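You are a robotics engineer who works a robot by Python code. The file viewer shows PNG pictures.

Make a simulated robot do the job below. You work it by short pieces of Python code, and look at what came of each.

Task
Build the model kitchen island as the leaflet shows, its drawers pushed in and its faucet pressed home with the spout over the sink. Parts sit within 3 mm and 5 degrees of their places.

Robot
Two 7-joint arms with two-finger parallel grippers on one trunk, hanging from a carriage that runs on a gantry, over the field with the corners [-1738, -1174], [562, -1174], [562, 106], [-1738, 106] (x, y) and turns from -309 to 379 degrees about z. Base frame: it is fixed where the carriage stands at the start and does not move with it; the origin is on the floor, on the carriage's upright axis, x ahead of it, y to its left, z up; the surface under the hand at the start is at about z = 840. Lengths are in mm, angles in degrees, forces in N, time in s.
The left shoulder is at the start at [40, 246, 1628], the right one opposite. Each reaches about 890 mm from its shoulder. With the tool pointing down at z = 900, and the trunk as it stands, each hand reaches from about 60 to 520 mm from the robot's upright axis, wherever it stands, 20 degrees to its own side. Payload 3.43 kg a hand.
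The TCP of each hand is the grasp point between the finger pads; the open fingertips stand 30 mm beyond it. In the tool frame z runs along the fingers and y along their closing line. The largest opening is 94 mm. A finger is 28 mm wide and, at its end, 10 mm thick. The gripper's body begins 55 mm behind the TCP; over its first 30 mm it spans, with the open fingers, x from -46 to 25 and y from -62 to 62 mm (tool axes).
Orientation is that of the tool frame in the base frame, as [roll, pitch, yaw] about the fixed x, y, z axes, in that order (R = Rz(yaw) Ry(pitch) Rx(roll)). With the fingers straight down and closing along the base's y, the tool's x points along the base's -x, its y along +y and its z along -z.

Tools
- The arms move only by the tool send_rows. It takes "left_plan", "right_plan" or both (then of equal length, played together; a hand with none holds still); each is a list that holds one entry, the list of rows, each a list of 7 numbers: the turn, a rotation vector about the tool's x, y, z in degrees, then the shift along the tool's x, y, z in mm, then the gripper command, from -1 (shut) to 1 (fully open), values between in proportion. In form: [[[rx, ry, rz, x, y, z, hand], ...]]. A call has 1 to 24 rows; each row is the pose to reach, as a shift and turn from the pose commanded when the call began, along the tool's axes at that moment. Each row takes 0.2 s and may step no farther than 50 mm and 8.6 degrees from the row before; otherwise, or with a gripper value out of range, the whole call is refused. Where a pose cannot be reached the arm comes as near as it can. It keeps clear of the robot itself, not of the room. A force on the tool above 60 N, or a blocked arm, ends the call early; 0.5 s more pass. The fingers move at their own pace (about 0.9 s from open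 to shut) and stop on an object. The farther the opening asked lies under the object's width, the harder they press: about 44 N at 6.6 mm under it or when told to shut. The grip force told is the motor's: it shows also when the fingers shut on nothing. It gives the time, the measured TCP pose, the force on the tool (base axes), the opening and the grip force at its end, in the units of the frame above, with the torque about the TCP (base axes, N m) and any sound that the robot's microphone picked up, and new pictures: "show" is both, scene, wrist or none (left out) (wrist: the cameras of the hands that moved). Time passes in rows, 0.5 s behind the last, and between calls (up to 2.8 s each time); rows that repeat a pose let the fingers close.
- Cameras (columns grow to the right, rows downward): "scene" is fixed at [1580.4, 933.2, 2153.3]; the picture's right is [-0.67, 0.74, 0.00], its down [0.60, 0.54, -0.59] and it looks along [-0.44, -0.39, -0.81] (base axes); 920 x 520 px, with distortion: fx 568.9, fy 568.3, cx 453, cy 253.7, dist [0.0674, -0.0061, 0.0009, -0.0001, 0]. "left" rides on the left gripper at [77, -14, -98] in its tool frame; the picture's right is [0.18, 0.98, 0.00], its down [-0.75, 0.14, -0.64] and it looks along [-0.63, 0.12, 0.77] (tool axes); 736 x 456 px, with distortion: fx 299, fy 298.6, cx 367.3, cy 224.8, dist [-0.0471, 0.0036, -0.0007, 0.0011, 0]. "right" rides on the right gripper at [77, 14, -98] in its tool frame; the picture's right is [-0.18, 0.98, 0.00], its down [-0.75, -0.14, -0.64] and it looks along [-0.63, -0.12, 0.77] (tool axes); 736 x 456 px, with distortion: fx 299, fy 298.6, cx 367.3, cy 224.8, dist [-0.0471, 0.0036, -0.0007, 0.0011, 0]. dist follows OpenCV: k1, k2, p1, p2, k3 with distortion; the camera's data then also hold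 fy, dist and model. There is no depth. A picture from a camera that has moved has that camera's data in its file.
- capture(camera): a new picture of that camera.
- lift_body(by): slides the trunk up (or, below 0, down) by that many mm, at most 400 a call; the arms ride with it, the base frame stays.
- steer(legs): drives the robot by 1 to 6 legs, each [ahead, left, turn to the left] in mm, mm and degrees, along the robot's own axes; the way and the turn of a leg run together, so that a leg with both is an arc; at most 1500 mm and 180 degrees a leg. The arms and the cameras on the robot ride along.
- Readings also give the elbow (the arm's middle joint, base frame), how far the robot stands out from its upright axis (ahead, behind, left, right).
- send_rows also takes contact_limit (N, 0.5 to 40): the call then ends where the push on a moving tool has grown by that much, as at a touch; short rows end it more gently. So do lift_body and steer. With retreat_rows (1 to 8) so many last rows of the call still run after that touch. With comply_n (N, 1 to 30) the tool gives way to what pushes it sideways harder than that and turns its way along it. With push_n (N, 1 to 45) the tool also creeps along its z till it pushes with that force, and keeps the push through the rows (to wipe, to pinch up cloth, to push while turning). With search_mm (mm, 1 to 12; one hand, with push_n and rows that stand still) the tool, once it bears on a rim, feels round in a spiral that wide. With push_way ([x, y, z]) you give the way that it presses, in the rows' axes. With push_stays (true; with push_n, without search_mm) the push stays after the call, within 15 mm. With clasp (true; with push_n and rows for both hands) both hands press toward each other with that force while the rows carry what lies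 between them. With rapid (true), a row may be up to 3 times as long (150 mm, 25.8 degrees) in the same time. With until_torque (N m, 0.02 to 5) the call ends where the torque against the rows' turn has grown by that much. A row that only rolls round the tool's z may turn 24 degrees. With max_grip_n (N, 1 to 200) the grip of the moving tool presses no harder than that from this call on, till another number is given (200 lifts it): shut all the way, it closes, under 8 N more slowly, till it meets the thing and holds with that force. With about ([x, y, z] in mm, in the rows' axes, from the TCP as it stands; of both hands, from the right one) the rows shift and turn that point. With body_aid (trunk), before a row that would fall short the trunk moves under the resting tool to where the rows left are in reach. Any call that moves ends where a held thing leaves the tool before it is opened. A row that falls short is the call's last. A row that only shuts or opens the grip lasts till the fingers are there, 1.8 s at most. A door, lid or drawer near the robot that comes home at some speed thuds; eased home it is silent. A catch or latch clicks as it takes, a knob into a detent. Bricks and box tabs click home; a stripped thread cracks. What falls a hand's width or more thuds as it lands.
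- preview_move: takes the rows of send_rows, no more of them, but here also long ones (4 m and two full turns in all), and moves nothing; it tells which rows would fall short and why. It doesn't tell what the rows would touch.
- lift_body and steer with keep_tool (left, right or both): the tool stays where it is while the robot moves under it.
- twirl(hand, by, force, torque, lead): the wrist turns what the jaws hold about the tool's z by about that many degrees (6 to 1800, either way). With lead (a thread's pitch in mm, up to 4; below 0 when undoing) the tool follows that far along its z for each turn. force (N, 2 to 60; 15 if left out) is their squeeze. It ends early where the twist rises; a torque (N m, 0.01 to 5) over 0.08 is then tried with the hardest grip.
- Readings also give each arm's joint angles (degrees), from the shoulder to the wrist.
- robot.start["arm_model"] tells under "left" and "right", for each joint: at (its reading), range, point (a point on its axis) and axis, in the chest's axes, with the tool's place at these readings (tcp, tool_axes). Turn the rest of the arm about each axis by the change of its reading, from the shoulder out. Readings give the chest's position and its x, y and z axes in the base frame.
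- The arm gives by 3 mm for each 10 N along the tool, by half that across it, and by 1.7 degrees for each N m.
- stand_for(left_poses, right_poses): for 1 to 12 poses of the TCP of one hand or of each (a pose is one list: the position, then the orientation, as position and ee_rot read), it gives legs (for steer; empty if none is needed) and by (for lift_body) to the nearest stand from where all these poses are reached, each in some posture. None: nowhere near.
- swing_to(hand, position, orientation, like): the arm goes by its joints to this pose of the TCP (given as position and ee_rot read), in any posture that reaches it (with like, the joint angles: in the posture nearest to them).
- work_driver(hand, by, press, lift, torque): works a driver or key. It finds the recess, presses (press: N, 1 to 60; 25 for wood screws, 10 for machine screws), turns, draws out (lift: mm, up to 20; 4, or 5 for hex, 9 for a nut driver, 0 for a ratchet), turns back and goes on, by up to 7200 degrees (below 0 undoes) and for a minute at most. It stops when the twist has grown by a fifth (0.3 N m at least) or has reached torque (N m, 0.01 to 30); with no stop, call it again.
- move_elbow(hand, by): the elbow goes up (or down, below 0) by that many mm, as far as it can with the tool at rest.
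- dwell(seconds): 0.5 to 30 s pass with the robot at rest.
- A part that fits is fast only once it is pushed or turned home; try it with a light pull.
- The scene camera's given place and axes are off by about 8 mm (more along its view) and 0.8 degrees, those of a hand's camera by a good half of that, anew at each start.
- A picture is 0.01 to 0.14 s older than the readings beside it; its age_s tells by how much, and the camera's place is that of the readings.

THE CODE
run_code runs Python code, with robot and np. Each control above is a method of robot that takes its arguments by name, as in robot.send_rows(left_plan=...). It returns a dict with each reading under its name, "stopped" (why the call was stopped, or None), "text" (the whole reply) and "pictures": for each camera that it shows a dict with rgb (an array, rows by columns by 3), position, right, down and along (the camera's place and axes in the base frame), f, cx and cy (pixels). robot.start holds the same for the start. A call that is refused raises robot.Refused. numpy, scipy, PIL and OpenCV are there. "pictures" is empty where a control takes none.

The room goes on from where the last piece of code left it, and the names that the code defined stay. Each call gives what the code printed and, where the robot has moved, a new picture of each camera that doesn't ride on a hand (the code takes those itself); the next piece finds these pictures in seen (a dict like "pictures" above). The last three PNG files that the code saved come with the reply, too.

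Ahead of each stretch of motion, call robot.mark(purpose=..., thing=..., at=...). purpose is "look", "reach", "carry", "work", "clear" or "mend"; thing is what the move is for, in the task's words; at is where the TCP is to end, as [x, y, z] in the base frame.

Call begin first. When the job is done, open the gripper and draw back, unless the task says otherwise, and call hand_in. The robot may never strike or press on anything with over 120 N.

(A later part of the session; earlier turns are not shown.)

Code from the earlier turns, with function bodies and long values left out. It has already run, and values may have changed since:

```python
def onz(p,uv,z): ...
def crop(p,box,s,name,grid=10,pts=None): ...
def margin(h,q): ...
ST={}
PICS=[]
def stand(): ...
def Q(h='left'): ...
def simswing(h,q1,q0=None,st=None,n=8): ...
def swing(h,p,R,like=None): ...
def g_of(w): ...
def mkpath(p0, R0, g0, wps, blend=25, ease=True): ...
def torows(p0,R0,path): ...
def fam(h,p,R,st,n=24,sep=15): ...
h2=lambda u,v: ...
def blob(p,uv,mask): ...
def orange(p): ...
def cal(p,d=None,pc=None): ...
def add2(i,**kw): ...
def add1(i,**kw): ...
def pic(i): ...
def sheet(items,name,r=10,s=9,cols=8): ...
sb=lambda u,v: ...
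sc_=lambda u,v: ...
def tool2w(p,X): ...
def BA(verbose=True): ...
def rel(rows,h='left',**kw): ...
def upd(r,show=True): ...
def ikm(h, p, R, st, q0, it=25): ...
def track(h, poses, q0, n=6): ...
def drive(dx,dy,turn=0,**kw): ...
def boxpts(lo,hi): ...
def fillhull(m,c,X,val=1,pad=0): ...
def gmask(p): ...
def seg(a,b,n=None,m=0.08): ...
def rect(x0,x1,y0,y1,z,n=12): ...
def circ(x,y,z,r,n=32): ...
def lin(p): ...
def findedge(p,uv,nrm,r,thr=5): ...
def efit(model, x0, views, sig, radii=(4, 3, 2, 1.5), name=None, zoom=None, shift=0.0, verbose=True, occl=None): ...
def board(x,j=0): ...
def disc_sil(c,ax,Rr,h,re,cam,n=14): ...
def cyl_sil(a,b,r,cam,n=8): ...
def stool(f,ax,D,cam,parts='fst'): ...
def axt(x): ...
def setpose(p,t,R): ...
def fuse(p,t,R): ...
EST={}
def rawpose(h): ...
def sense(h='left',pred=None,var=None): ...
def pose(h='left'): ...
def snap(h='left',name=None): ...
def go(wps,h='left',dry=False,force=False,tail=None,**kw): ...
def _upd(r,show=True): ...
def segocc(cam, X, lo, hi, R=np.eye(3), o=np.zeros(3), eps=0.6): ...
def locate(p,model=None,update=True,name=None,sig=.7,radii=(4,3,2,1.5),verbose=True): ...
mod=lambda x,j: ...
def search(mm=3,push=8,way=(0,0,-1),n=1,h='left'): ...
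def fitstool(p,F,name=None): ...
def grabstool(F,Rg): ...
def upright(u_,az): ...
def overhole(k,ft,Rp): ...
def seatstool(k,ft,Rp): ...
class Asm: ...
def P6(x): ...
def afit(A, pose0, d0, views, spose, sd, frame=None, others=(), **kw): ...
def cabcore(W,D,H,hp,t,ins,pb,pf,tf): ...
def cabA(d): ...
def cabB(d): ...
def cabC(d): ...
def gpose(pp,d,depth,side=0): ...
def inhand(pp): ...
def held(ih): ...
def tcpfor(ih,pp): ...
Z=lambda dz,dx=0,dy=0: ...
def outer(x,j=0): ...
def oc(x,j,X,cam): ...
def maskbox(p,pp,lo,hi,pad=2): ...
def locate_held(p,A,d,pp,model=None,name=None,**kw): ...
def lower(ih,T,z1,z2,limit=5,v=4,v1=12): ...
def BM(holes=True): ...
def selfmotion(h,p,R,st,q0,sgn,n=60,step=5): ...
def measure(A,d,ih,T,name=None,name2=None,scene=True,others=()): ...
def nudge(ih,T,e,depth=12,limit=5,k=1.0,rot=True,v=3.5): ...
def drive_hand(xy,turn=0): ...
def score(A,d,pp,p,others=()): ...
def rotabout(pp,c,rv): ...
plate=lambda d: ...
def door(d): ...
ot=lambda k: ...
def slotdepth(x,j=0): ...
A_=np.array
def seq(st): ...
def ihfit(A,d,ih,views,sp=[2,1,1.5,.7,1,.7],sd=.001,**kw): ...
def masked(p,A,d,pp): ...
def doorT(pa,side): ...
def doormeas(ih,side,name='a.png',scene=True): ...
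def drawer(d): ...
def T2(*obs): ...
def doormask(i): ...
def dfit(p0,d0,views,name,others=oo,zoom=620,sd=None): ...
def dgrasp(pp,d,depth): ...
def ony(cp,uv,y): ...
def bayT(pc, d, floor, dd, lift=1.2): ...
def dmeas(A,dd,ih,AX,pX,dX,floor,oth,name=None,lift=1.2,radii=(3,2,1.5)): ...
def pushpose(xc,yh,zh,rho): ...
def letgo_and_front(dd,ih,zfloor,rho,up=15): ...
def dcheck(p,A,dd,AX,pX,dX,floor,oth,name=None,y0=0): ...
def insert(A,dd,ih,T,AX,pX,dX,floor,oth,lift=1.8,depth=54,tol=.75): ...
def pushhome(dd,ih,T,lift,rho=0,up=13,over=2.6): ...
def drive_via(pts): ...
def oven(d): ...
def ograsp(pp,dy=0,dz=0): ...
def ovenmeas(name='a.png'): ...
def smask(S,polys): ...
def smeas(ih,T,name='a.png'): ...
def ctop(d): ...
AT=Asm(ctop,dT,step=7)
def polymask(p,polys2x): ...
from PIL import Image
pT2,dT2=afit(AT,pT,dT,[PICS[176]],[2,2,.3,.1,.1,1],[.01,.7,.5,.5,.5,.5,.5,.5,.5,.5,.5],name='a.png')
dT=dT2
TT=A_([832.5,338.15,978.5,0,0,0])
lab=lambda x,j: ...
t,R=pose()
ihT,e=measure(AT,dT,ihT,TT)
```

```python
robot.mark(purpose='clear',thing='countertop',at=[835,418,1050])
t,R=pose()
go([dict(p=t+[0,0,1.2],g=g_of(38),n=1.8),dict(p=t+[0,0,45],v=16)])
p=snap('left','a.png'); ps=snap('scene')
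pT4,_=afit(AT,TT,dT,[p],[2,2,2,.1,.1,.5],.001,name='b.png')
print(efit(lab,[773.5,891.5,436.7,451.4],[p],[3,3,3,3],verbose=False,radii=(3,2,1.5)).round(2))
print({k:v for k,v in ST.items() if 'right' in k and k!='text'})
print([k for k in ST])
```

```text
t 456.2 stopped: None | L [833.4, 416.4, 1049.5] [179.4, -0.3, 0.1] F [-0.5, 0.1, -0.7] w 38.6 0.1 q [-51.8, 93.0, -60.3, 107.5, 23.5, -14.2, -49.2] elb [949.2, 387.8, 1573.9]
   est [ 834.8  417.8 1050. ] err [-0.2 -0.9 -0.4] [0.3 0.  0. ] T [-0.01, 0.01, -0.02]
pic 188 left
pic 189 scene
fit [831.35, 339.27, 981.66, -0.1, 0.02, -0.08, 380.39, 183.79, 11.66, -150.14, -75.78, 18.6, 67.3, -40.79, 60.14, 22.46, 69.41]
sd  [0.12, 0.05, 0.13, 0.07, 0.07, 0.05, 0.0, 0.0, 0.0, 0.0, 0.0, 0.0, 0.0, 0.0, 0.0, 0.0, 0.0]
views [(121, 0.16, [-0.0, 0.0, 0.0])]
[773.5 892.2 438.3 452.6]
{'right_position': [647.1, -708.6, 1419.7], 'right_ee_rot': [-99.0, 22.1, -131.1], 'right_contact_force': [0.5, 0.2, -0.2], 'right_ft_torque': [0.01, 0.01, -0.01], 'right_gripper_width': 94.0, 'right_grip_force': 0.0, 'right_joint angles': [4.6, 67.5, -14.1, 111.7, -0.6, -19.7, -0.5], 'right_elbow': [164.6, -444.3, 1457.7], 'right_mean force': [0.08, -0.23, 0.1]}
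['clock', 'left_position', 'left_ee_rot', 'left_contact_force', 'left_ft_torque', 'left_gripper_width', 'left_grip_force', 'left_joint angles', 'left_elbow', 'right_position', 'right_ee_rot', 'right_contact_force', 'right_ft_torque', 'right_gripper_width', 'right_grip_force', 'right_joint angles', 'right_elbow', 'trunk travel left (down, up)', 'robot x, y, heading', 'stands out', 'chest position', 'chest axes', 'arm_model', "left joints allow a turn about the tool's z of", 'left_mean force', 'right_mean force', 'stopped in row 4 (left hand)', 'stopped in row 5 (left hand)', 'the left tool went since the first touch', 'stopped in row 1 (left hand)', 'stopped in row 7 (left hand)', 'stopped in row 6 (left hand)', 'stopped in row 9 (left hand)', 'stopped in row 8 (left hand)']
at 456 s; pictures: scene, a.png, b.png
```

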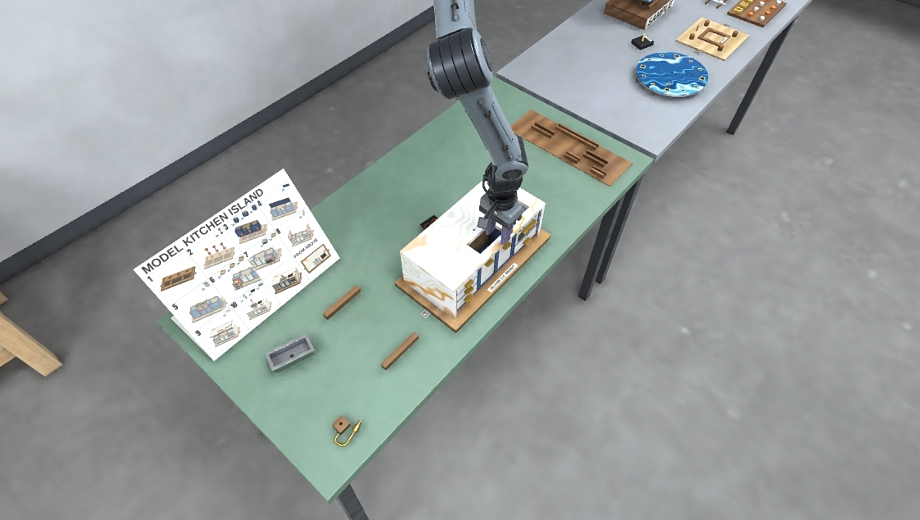

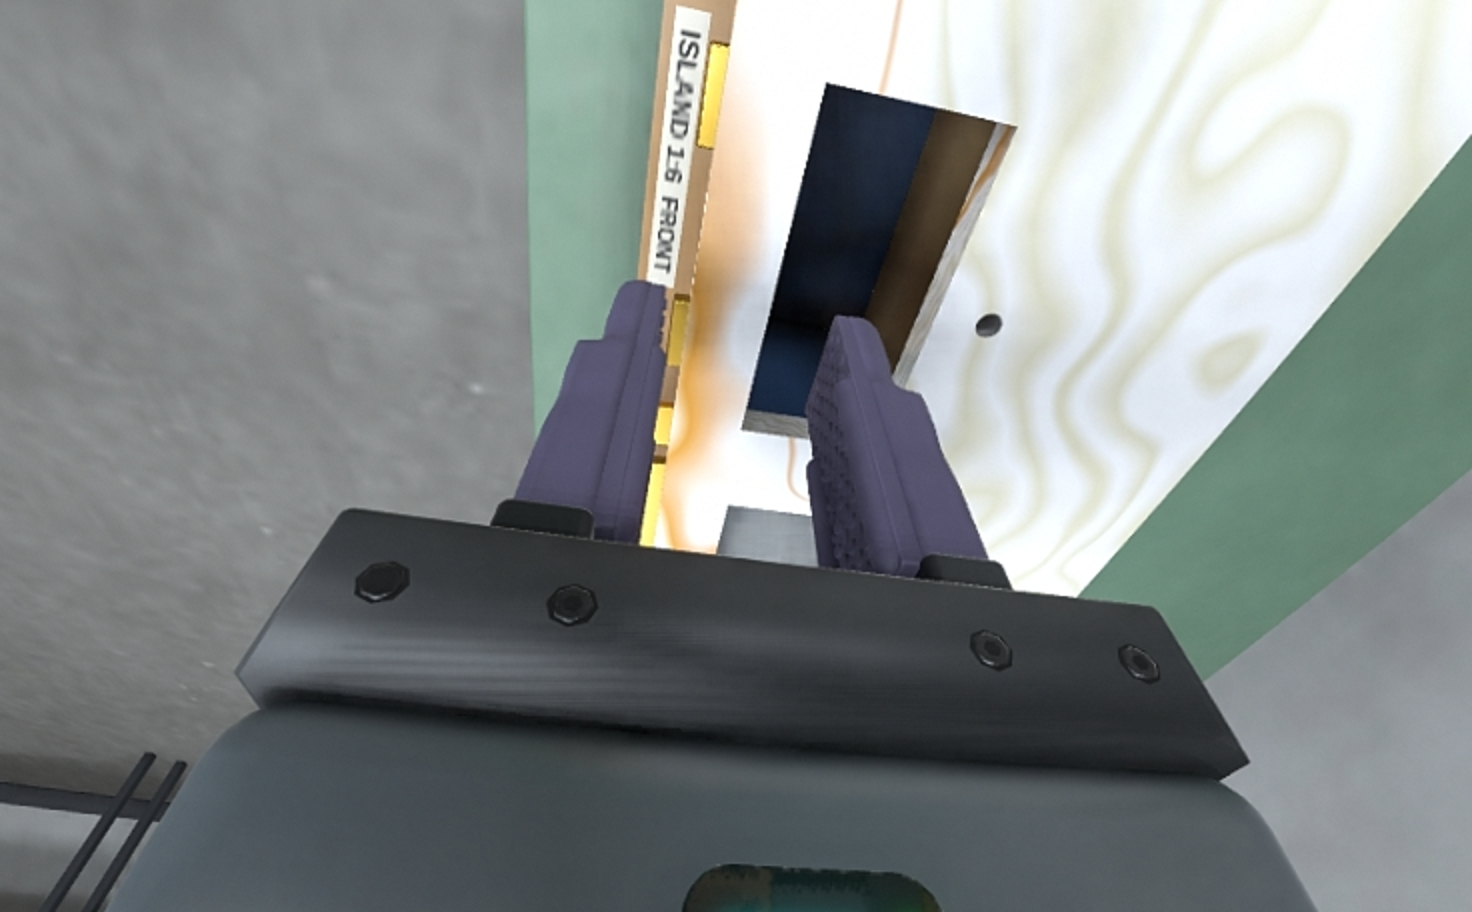

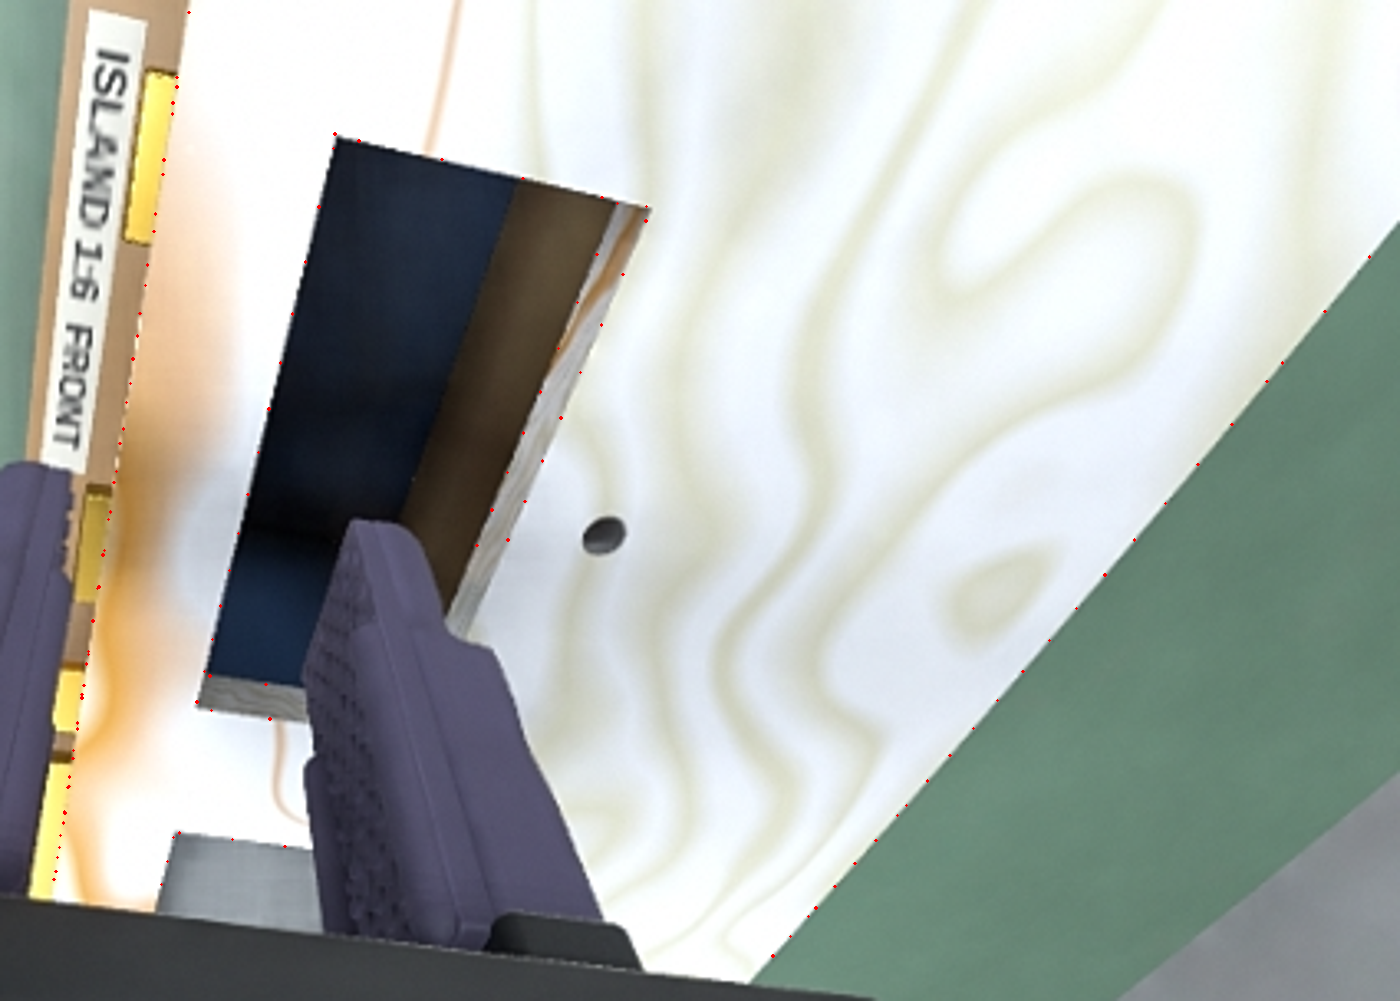

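```python
ps=PICS[189]; t,R=pose(); oth=[(t+[-60,-70,25],t+[100,70,330]),(t+[-15,-40,-32],t+[15,40,30])]
for z0 in [978.5,980,981.5]:
    pS,_=afit(AT,A_([832.3,338.05,z0,0,0,0]),dT,[ps],[2,2,.01,.01,.01,.2],.001,radii=(1.5,1.2),others=oth)
pS,_=afit(AT,A_([832.3,338.05,979,0,0,0]),dT,[ps],[.3,.3,3,.3,.3,.2],.001,radii=(1.5,1.2),others=oth,name='a.png')
pq,dq=afit(AT,pT4,dT,[PICS[188],PICS[186]],[2,2,3,.1,.1,.5],[.01,1,1,1,1,1,1,1,1,1,1],shift=.3)
crop(ps,(390,235,470,325),13,'b.png'); crop(ps,(490,170,570,260),13,'c.png')
```

```text
fit [831.15, 337.27, 978.5, -0.0, -0.0, 0.06, 380.39, 183.79, 11.66, -150.14, -75.78, 18.6, 67.3, -40.79, 60.14, 22.46, 69.41]
sd  [0.26, 0.26, 0.01, 0.01, 0.01, 0.11, 0.0, 0.0, 0.0, 0.0, 0.0, 0.0, 0.0, 0.0, 0.0, 0.0, 0.0]
views [(97, 0.17, [-0.0, -0.0, 0.0])]
fit [831.9, 337.97, 980.0, -0.0, -0.0, 0.08, 380.39, 183.79, 11.66, -150.14, -75.78, 18.6, 67.3, -40.79, 60.14, 22.46, 69.41]
sd  [0.26, 0.26, 0.01, 0.01, 0.01, 0.11, 0.0, 0.0, 0.0, 0.0, 0.0, 0.0, 0.0, 0.0, 0.0, 0.0, 0.0]
views [(97, 0.14, [-0.0, -0.0, 0.0])]
fit [832.65, 338.57, 981.5, -0.0, -0.0, 0.14, 380.39, 183.79, 11.66, -150.14, -75.78, 18.6, 67.3, -40.79, 60.14, 22.46, 69.41]
sd  [0.26, 0.27, 0.01, 0.01, 0.01, 0.11, 0.0, 0.0, 0.0, 0.0, 0.0, 0.0, 0.0, 0.0, 0.0, 0.0, 0.0]
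views [(94, 0.11, [0.0, 0.0, 0.0])]
fit [832.22, 338.19, 980.35, -0.3, -0.11, 0.11, 380.39, 183.79, 11.66, -150.14, -75.78, 18.6, 67.3, -40.79, 60.14, 22.46, 69.41]
sd  [0.27, 0.28, 0.62, 0.23, 0.18, 0.11, 0.0, 0.0, 0.0, 0.0, 0.0, 0.0, 0.0, 0.0, 0.0, 0.0, 0.0]
views [(97, 0.1, [-0.0, 0.0, 0.0])]
fit [831.1, 339.15, 981.06, -0.13, 0.03, -0.09, 380.39, 183.97, 12.05, -150.14, -75.88, 18.6, 67.29, -40.77, 60.16, 22.43, 69.46]
sd  [0.7, 0.4, 0.73, 0.09, 0.06, 0.04, 0.01, 0.76, 0.17, 1.0, 0.65, 1.0, 0.35, 0.6, 0.65, 0.16, 0.3]
views [(121, 0.1, [0.1, 0.0, 0.0]), (62, 0.07, [-0.2, -1.3, -1.3])]
at 456 s; pictures: a.png, b.png, c.png
```

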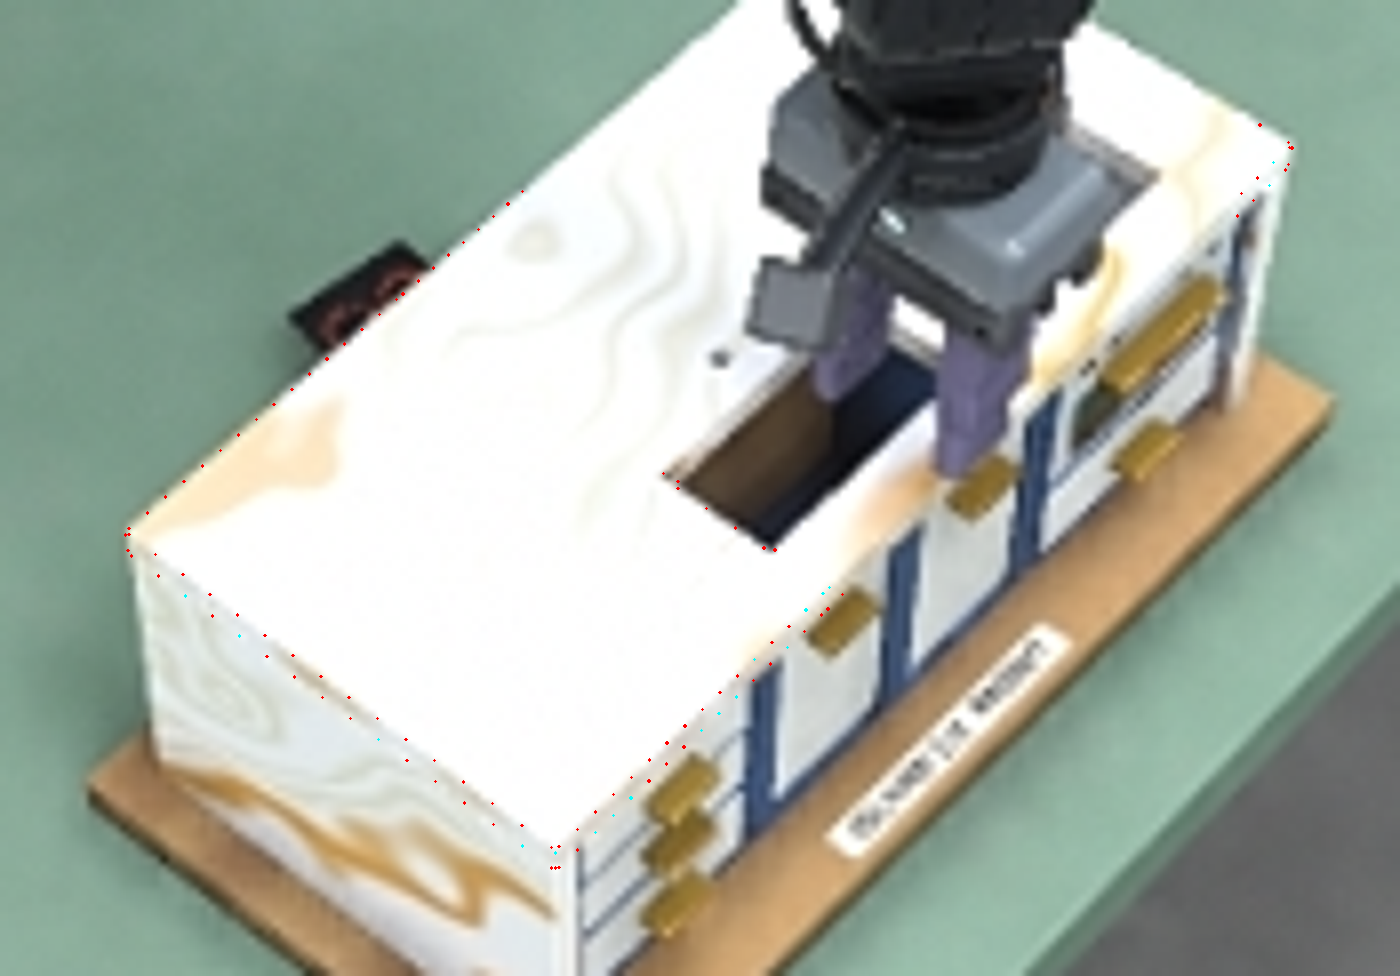

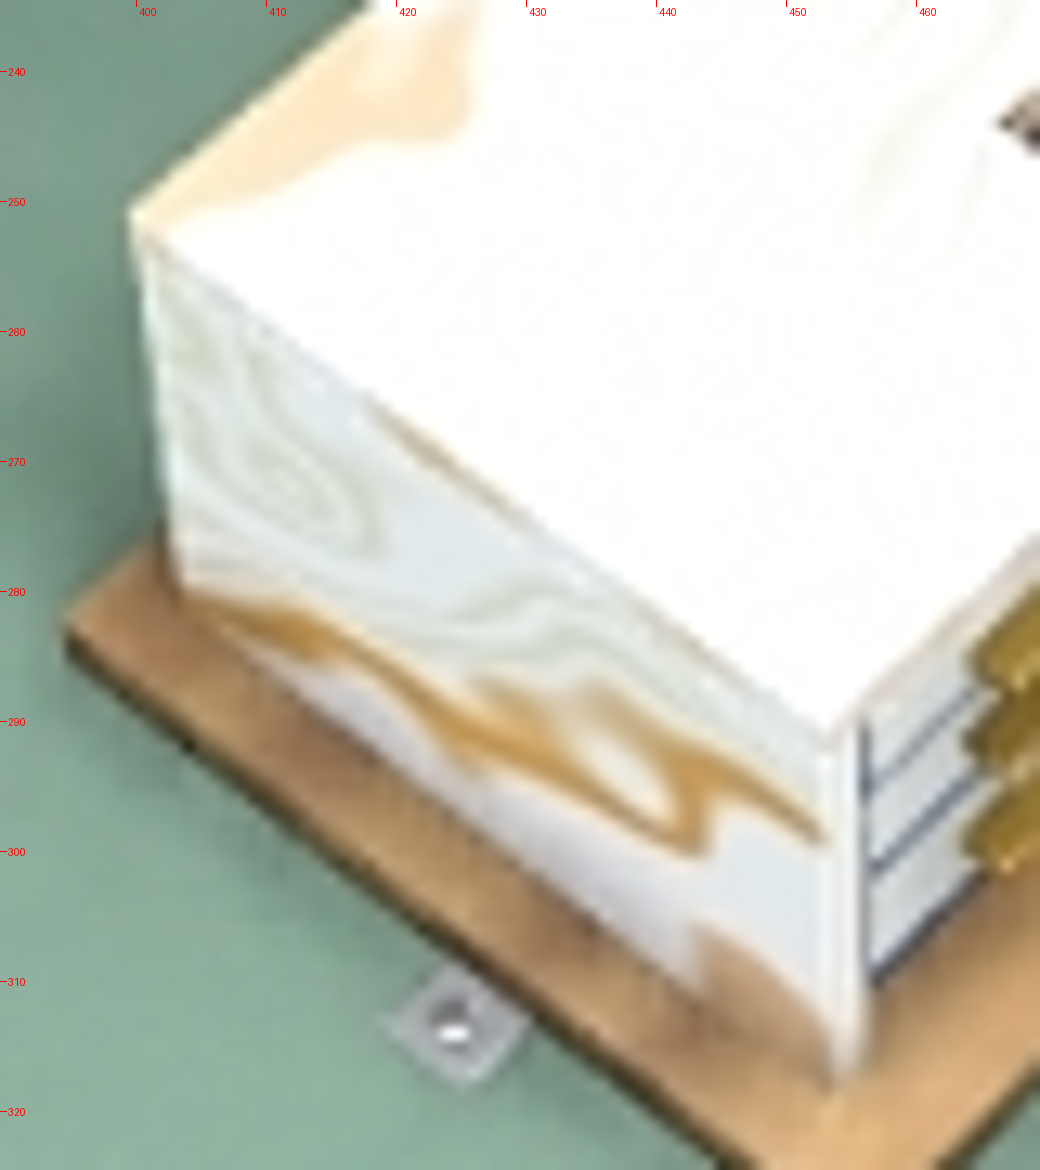

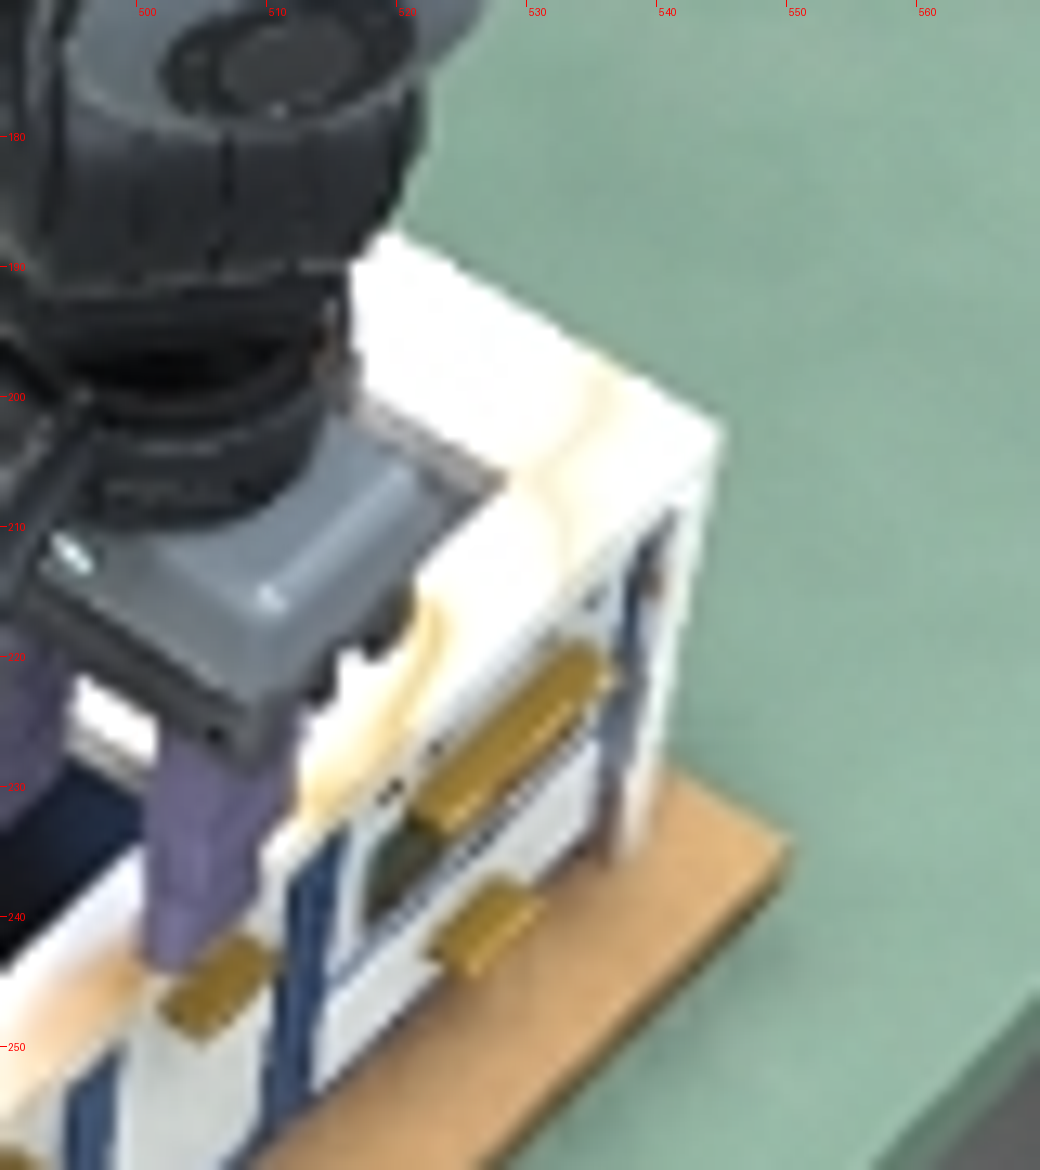

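```python
crop(PICS[176],(545,215,695,320),9,'a.png'); crop(PICS[9],(60,0,260,170),7,'b.png')
W=Image.new('RGB',(1800,900),'white')
W.paste(Image.fromarray(PICS[177]['rgb']).crop((586,270,736,380)).resize((900,660),Image.BICUBIC),(0,0))
W.paste(Image.fromarray(PICS[189]['rgb']).crop((255,325,325,380)).resize((840,660),Image.BICUBIC),(900,0)); W.save('c.png')
```

```text
at 456 s; pictures: a.png, b.png, c.png
```

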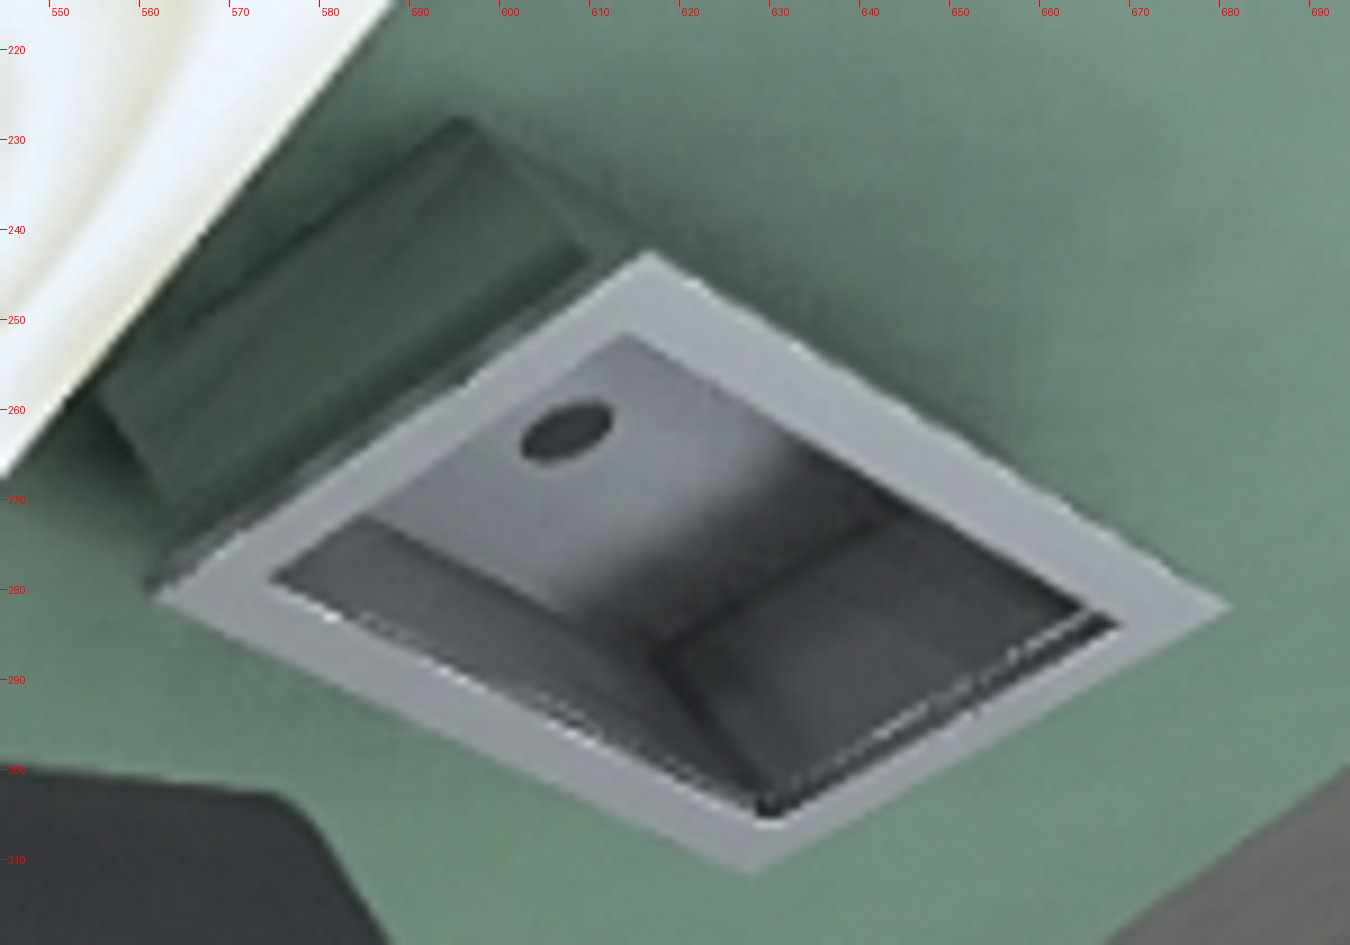

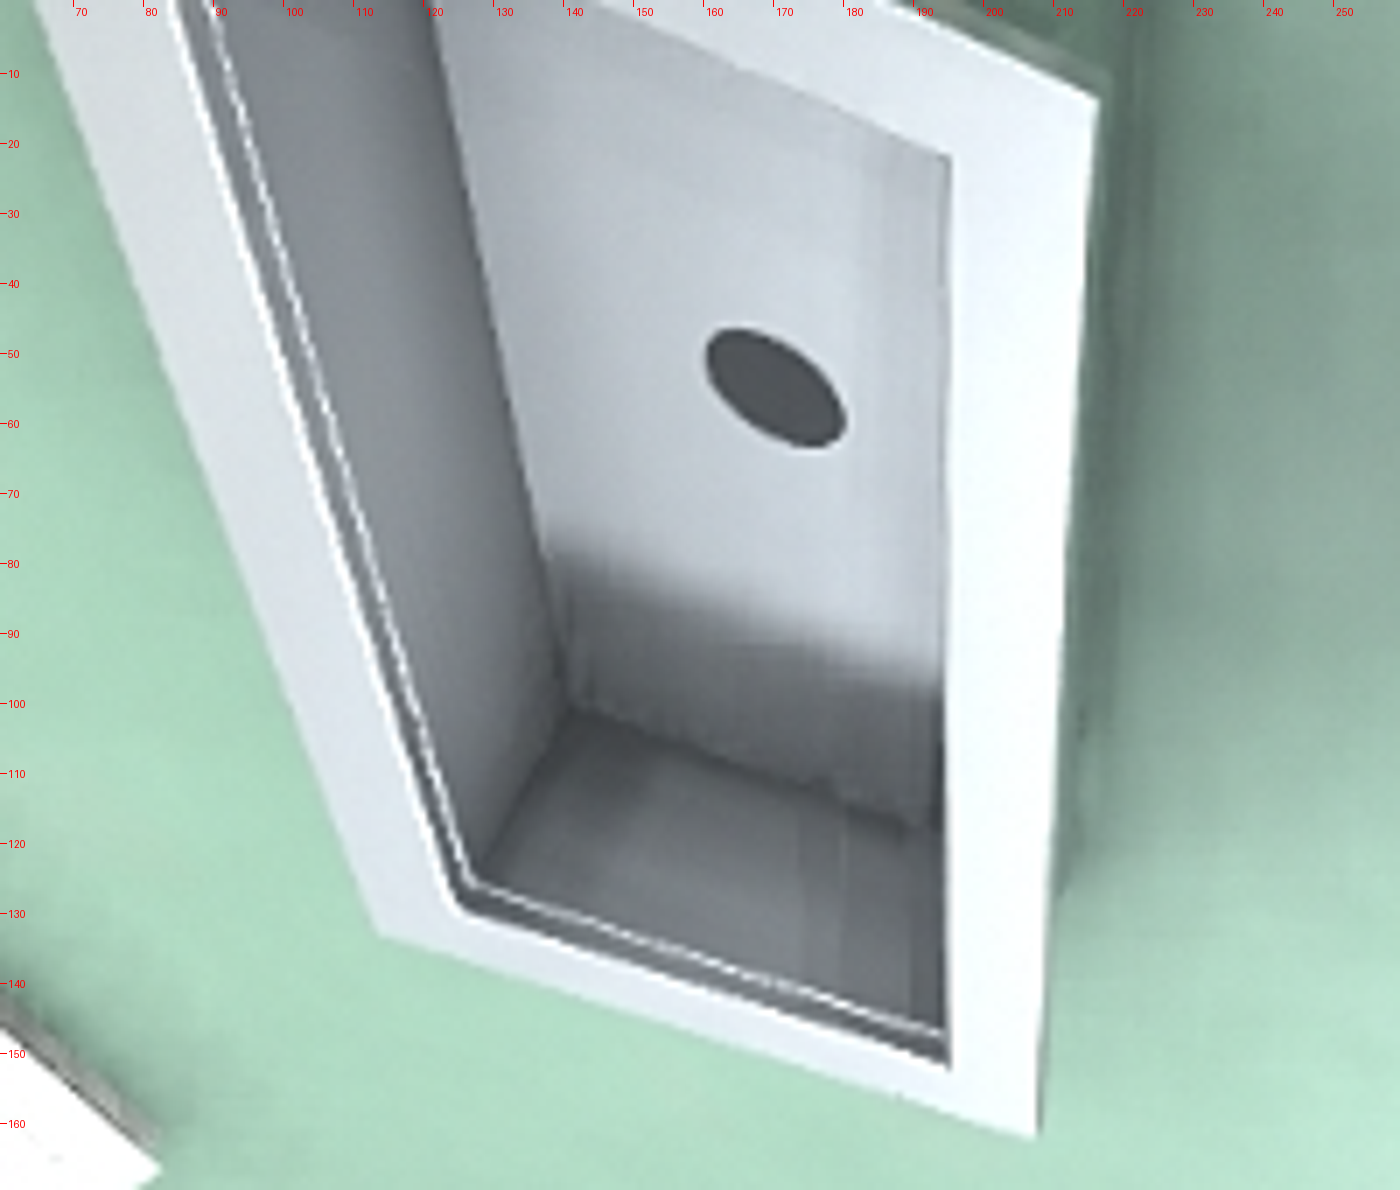

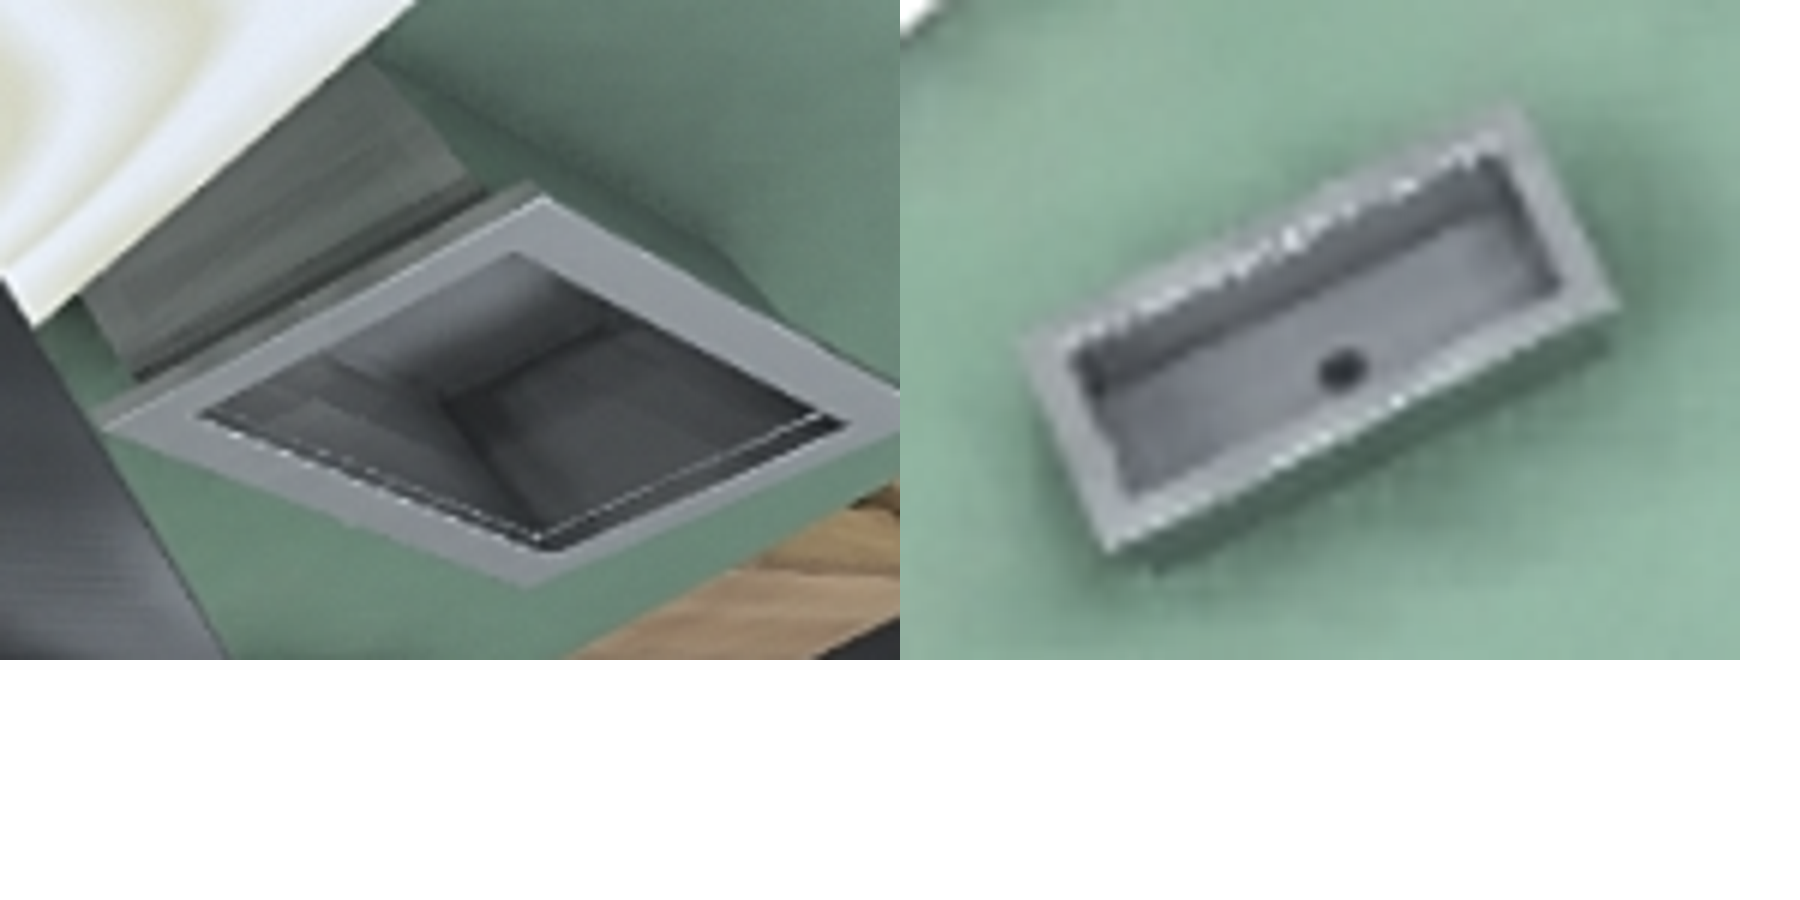

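```python
def sinkm(d):
    L,W,tr,l,w,li,wi,H,f=d   # origin: middle of the rim's underside
    B=[((-L/2,-W/2,0),(L/2,-wi/2,tr),1),((-L/2,wi/2,0),(L/2,W/2,tr),1),((-L/2,-wi/2,0),(-li/2,wi/2,tr),1),((li/2,-wi/2,0),(L/2,wi/2,tr),1)]
    B+=[((-l/2,-w/2,-H),(l/2,-wi/2,0),1),((-l/2,wi/2,-H),(l/2,w/2,0),1),((-l/2,-wi/2,-H),(-li/2,wi/2,0),1),((li/2,-wi/2,-H),(l/2,wi/2,0),1),((-li/2,-wi/2,-H),(li/2,wi/2,-H+f),1)]
    return B
c=cal(PICS[176]); 
for z in (867,869,871): print(onz(c,A_([[616.3,242],[681.3,281.8],[628,311.5],[561,281]]),z).round(1).tolist())
print(onz(c,A_([[614,251.3],[669.3,283.8],[630,306],[574,278.8]]),869).round(1).tolist())
dK=A_([109.5,55,2.3,98.5,45,94,40,27,2.]); AK=Asm(sinkm,dK,step=6)
q176=masked(PICS[176],AT,dT,pT2); q177=masked(PICS[177],AT,dT,pT2)
pK,dK=afit(AK,A_([1365.7,187.8,867,0,0,-17.9]),dK,[q176,q177,PICS[9],PICS[8],PICS[189]],[3,3,.5,.1,.1,2],[2,2,1,2,2,2,2,2,.5],shift=1,name='a.png')
print(ST['trunk travel left (down, up)'],stand())
```

```text
[[1321.8, 230.1, 867.0], [1427.7, 194.6, 867.0], [1409.9, 142.0, 867.0], [1304.6, 176.3, 867.0]]
[[1319.2, 231.5, 869.0], [1423.9, 196.4, 869.0], [1406.3, 144.4, 869.0], [1302.1, 178.3, 869.0]]
[[1316.5, 232.9, 871.0], [1420.0, 198.2, 871.0], [1402.6, 146.9, 871.0], [1299.7, 180.4, 871.0]]
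[[1325.0, 221.5, 869.0], [1413.8, 191.8, 869.0], [1400.8, 153.6, 869.0], [1312.6, 183.2, 869.0]]
fit [1364.52, 187.7, 868.8, 0.45, 0.12, -18.59, 109.4, 55.0, -0.02, 93.69, 41.21, 93.57, 40.23, 34.4, 10.02]
sd  [0.47, 0.36, 0.4, 0.16, 0.09, 0.06, 2.0, 2.0, 0.06, 0.43, 0.26, 0.29, 0.12, 0.59, 0.56]
views [(170, 0.16, [-1.6, -0.2, 0.3]), (153, 0.1, [-0.2, 0.2, 0.0]), (142, 0.25, [-0.0, -0.4, 0.1]), (140, 0.23, [0.3, 0.1, -0.1]), (219, 0.32, [1.7, 0.1, -0.1])]
[-746.0, 35.0] (505.5, 5.1, np.float64(-45.202572269756324), 1592.4)
at 456 s; pictures: a.png
```

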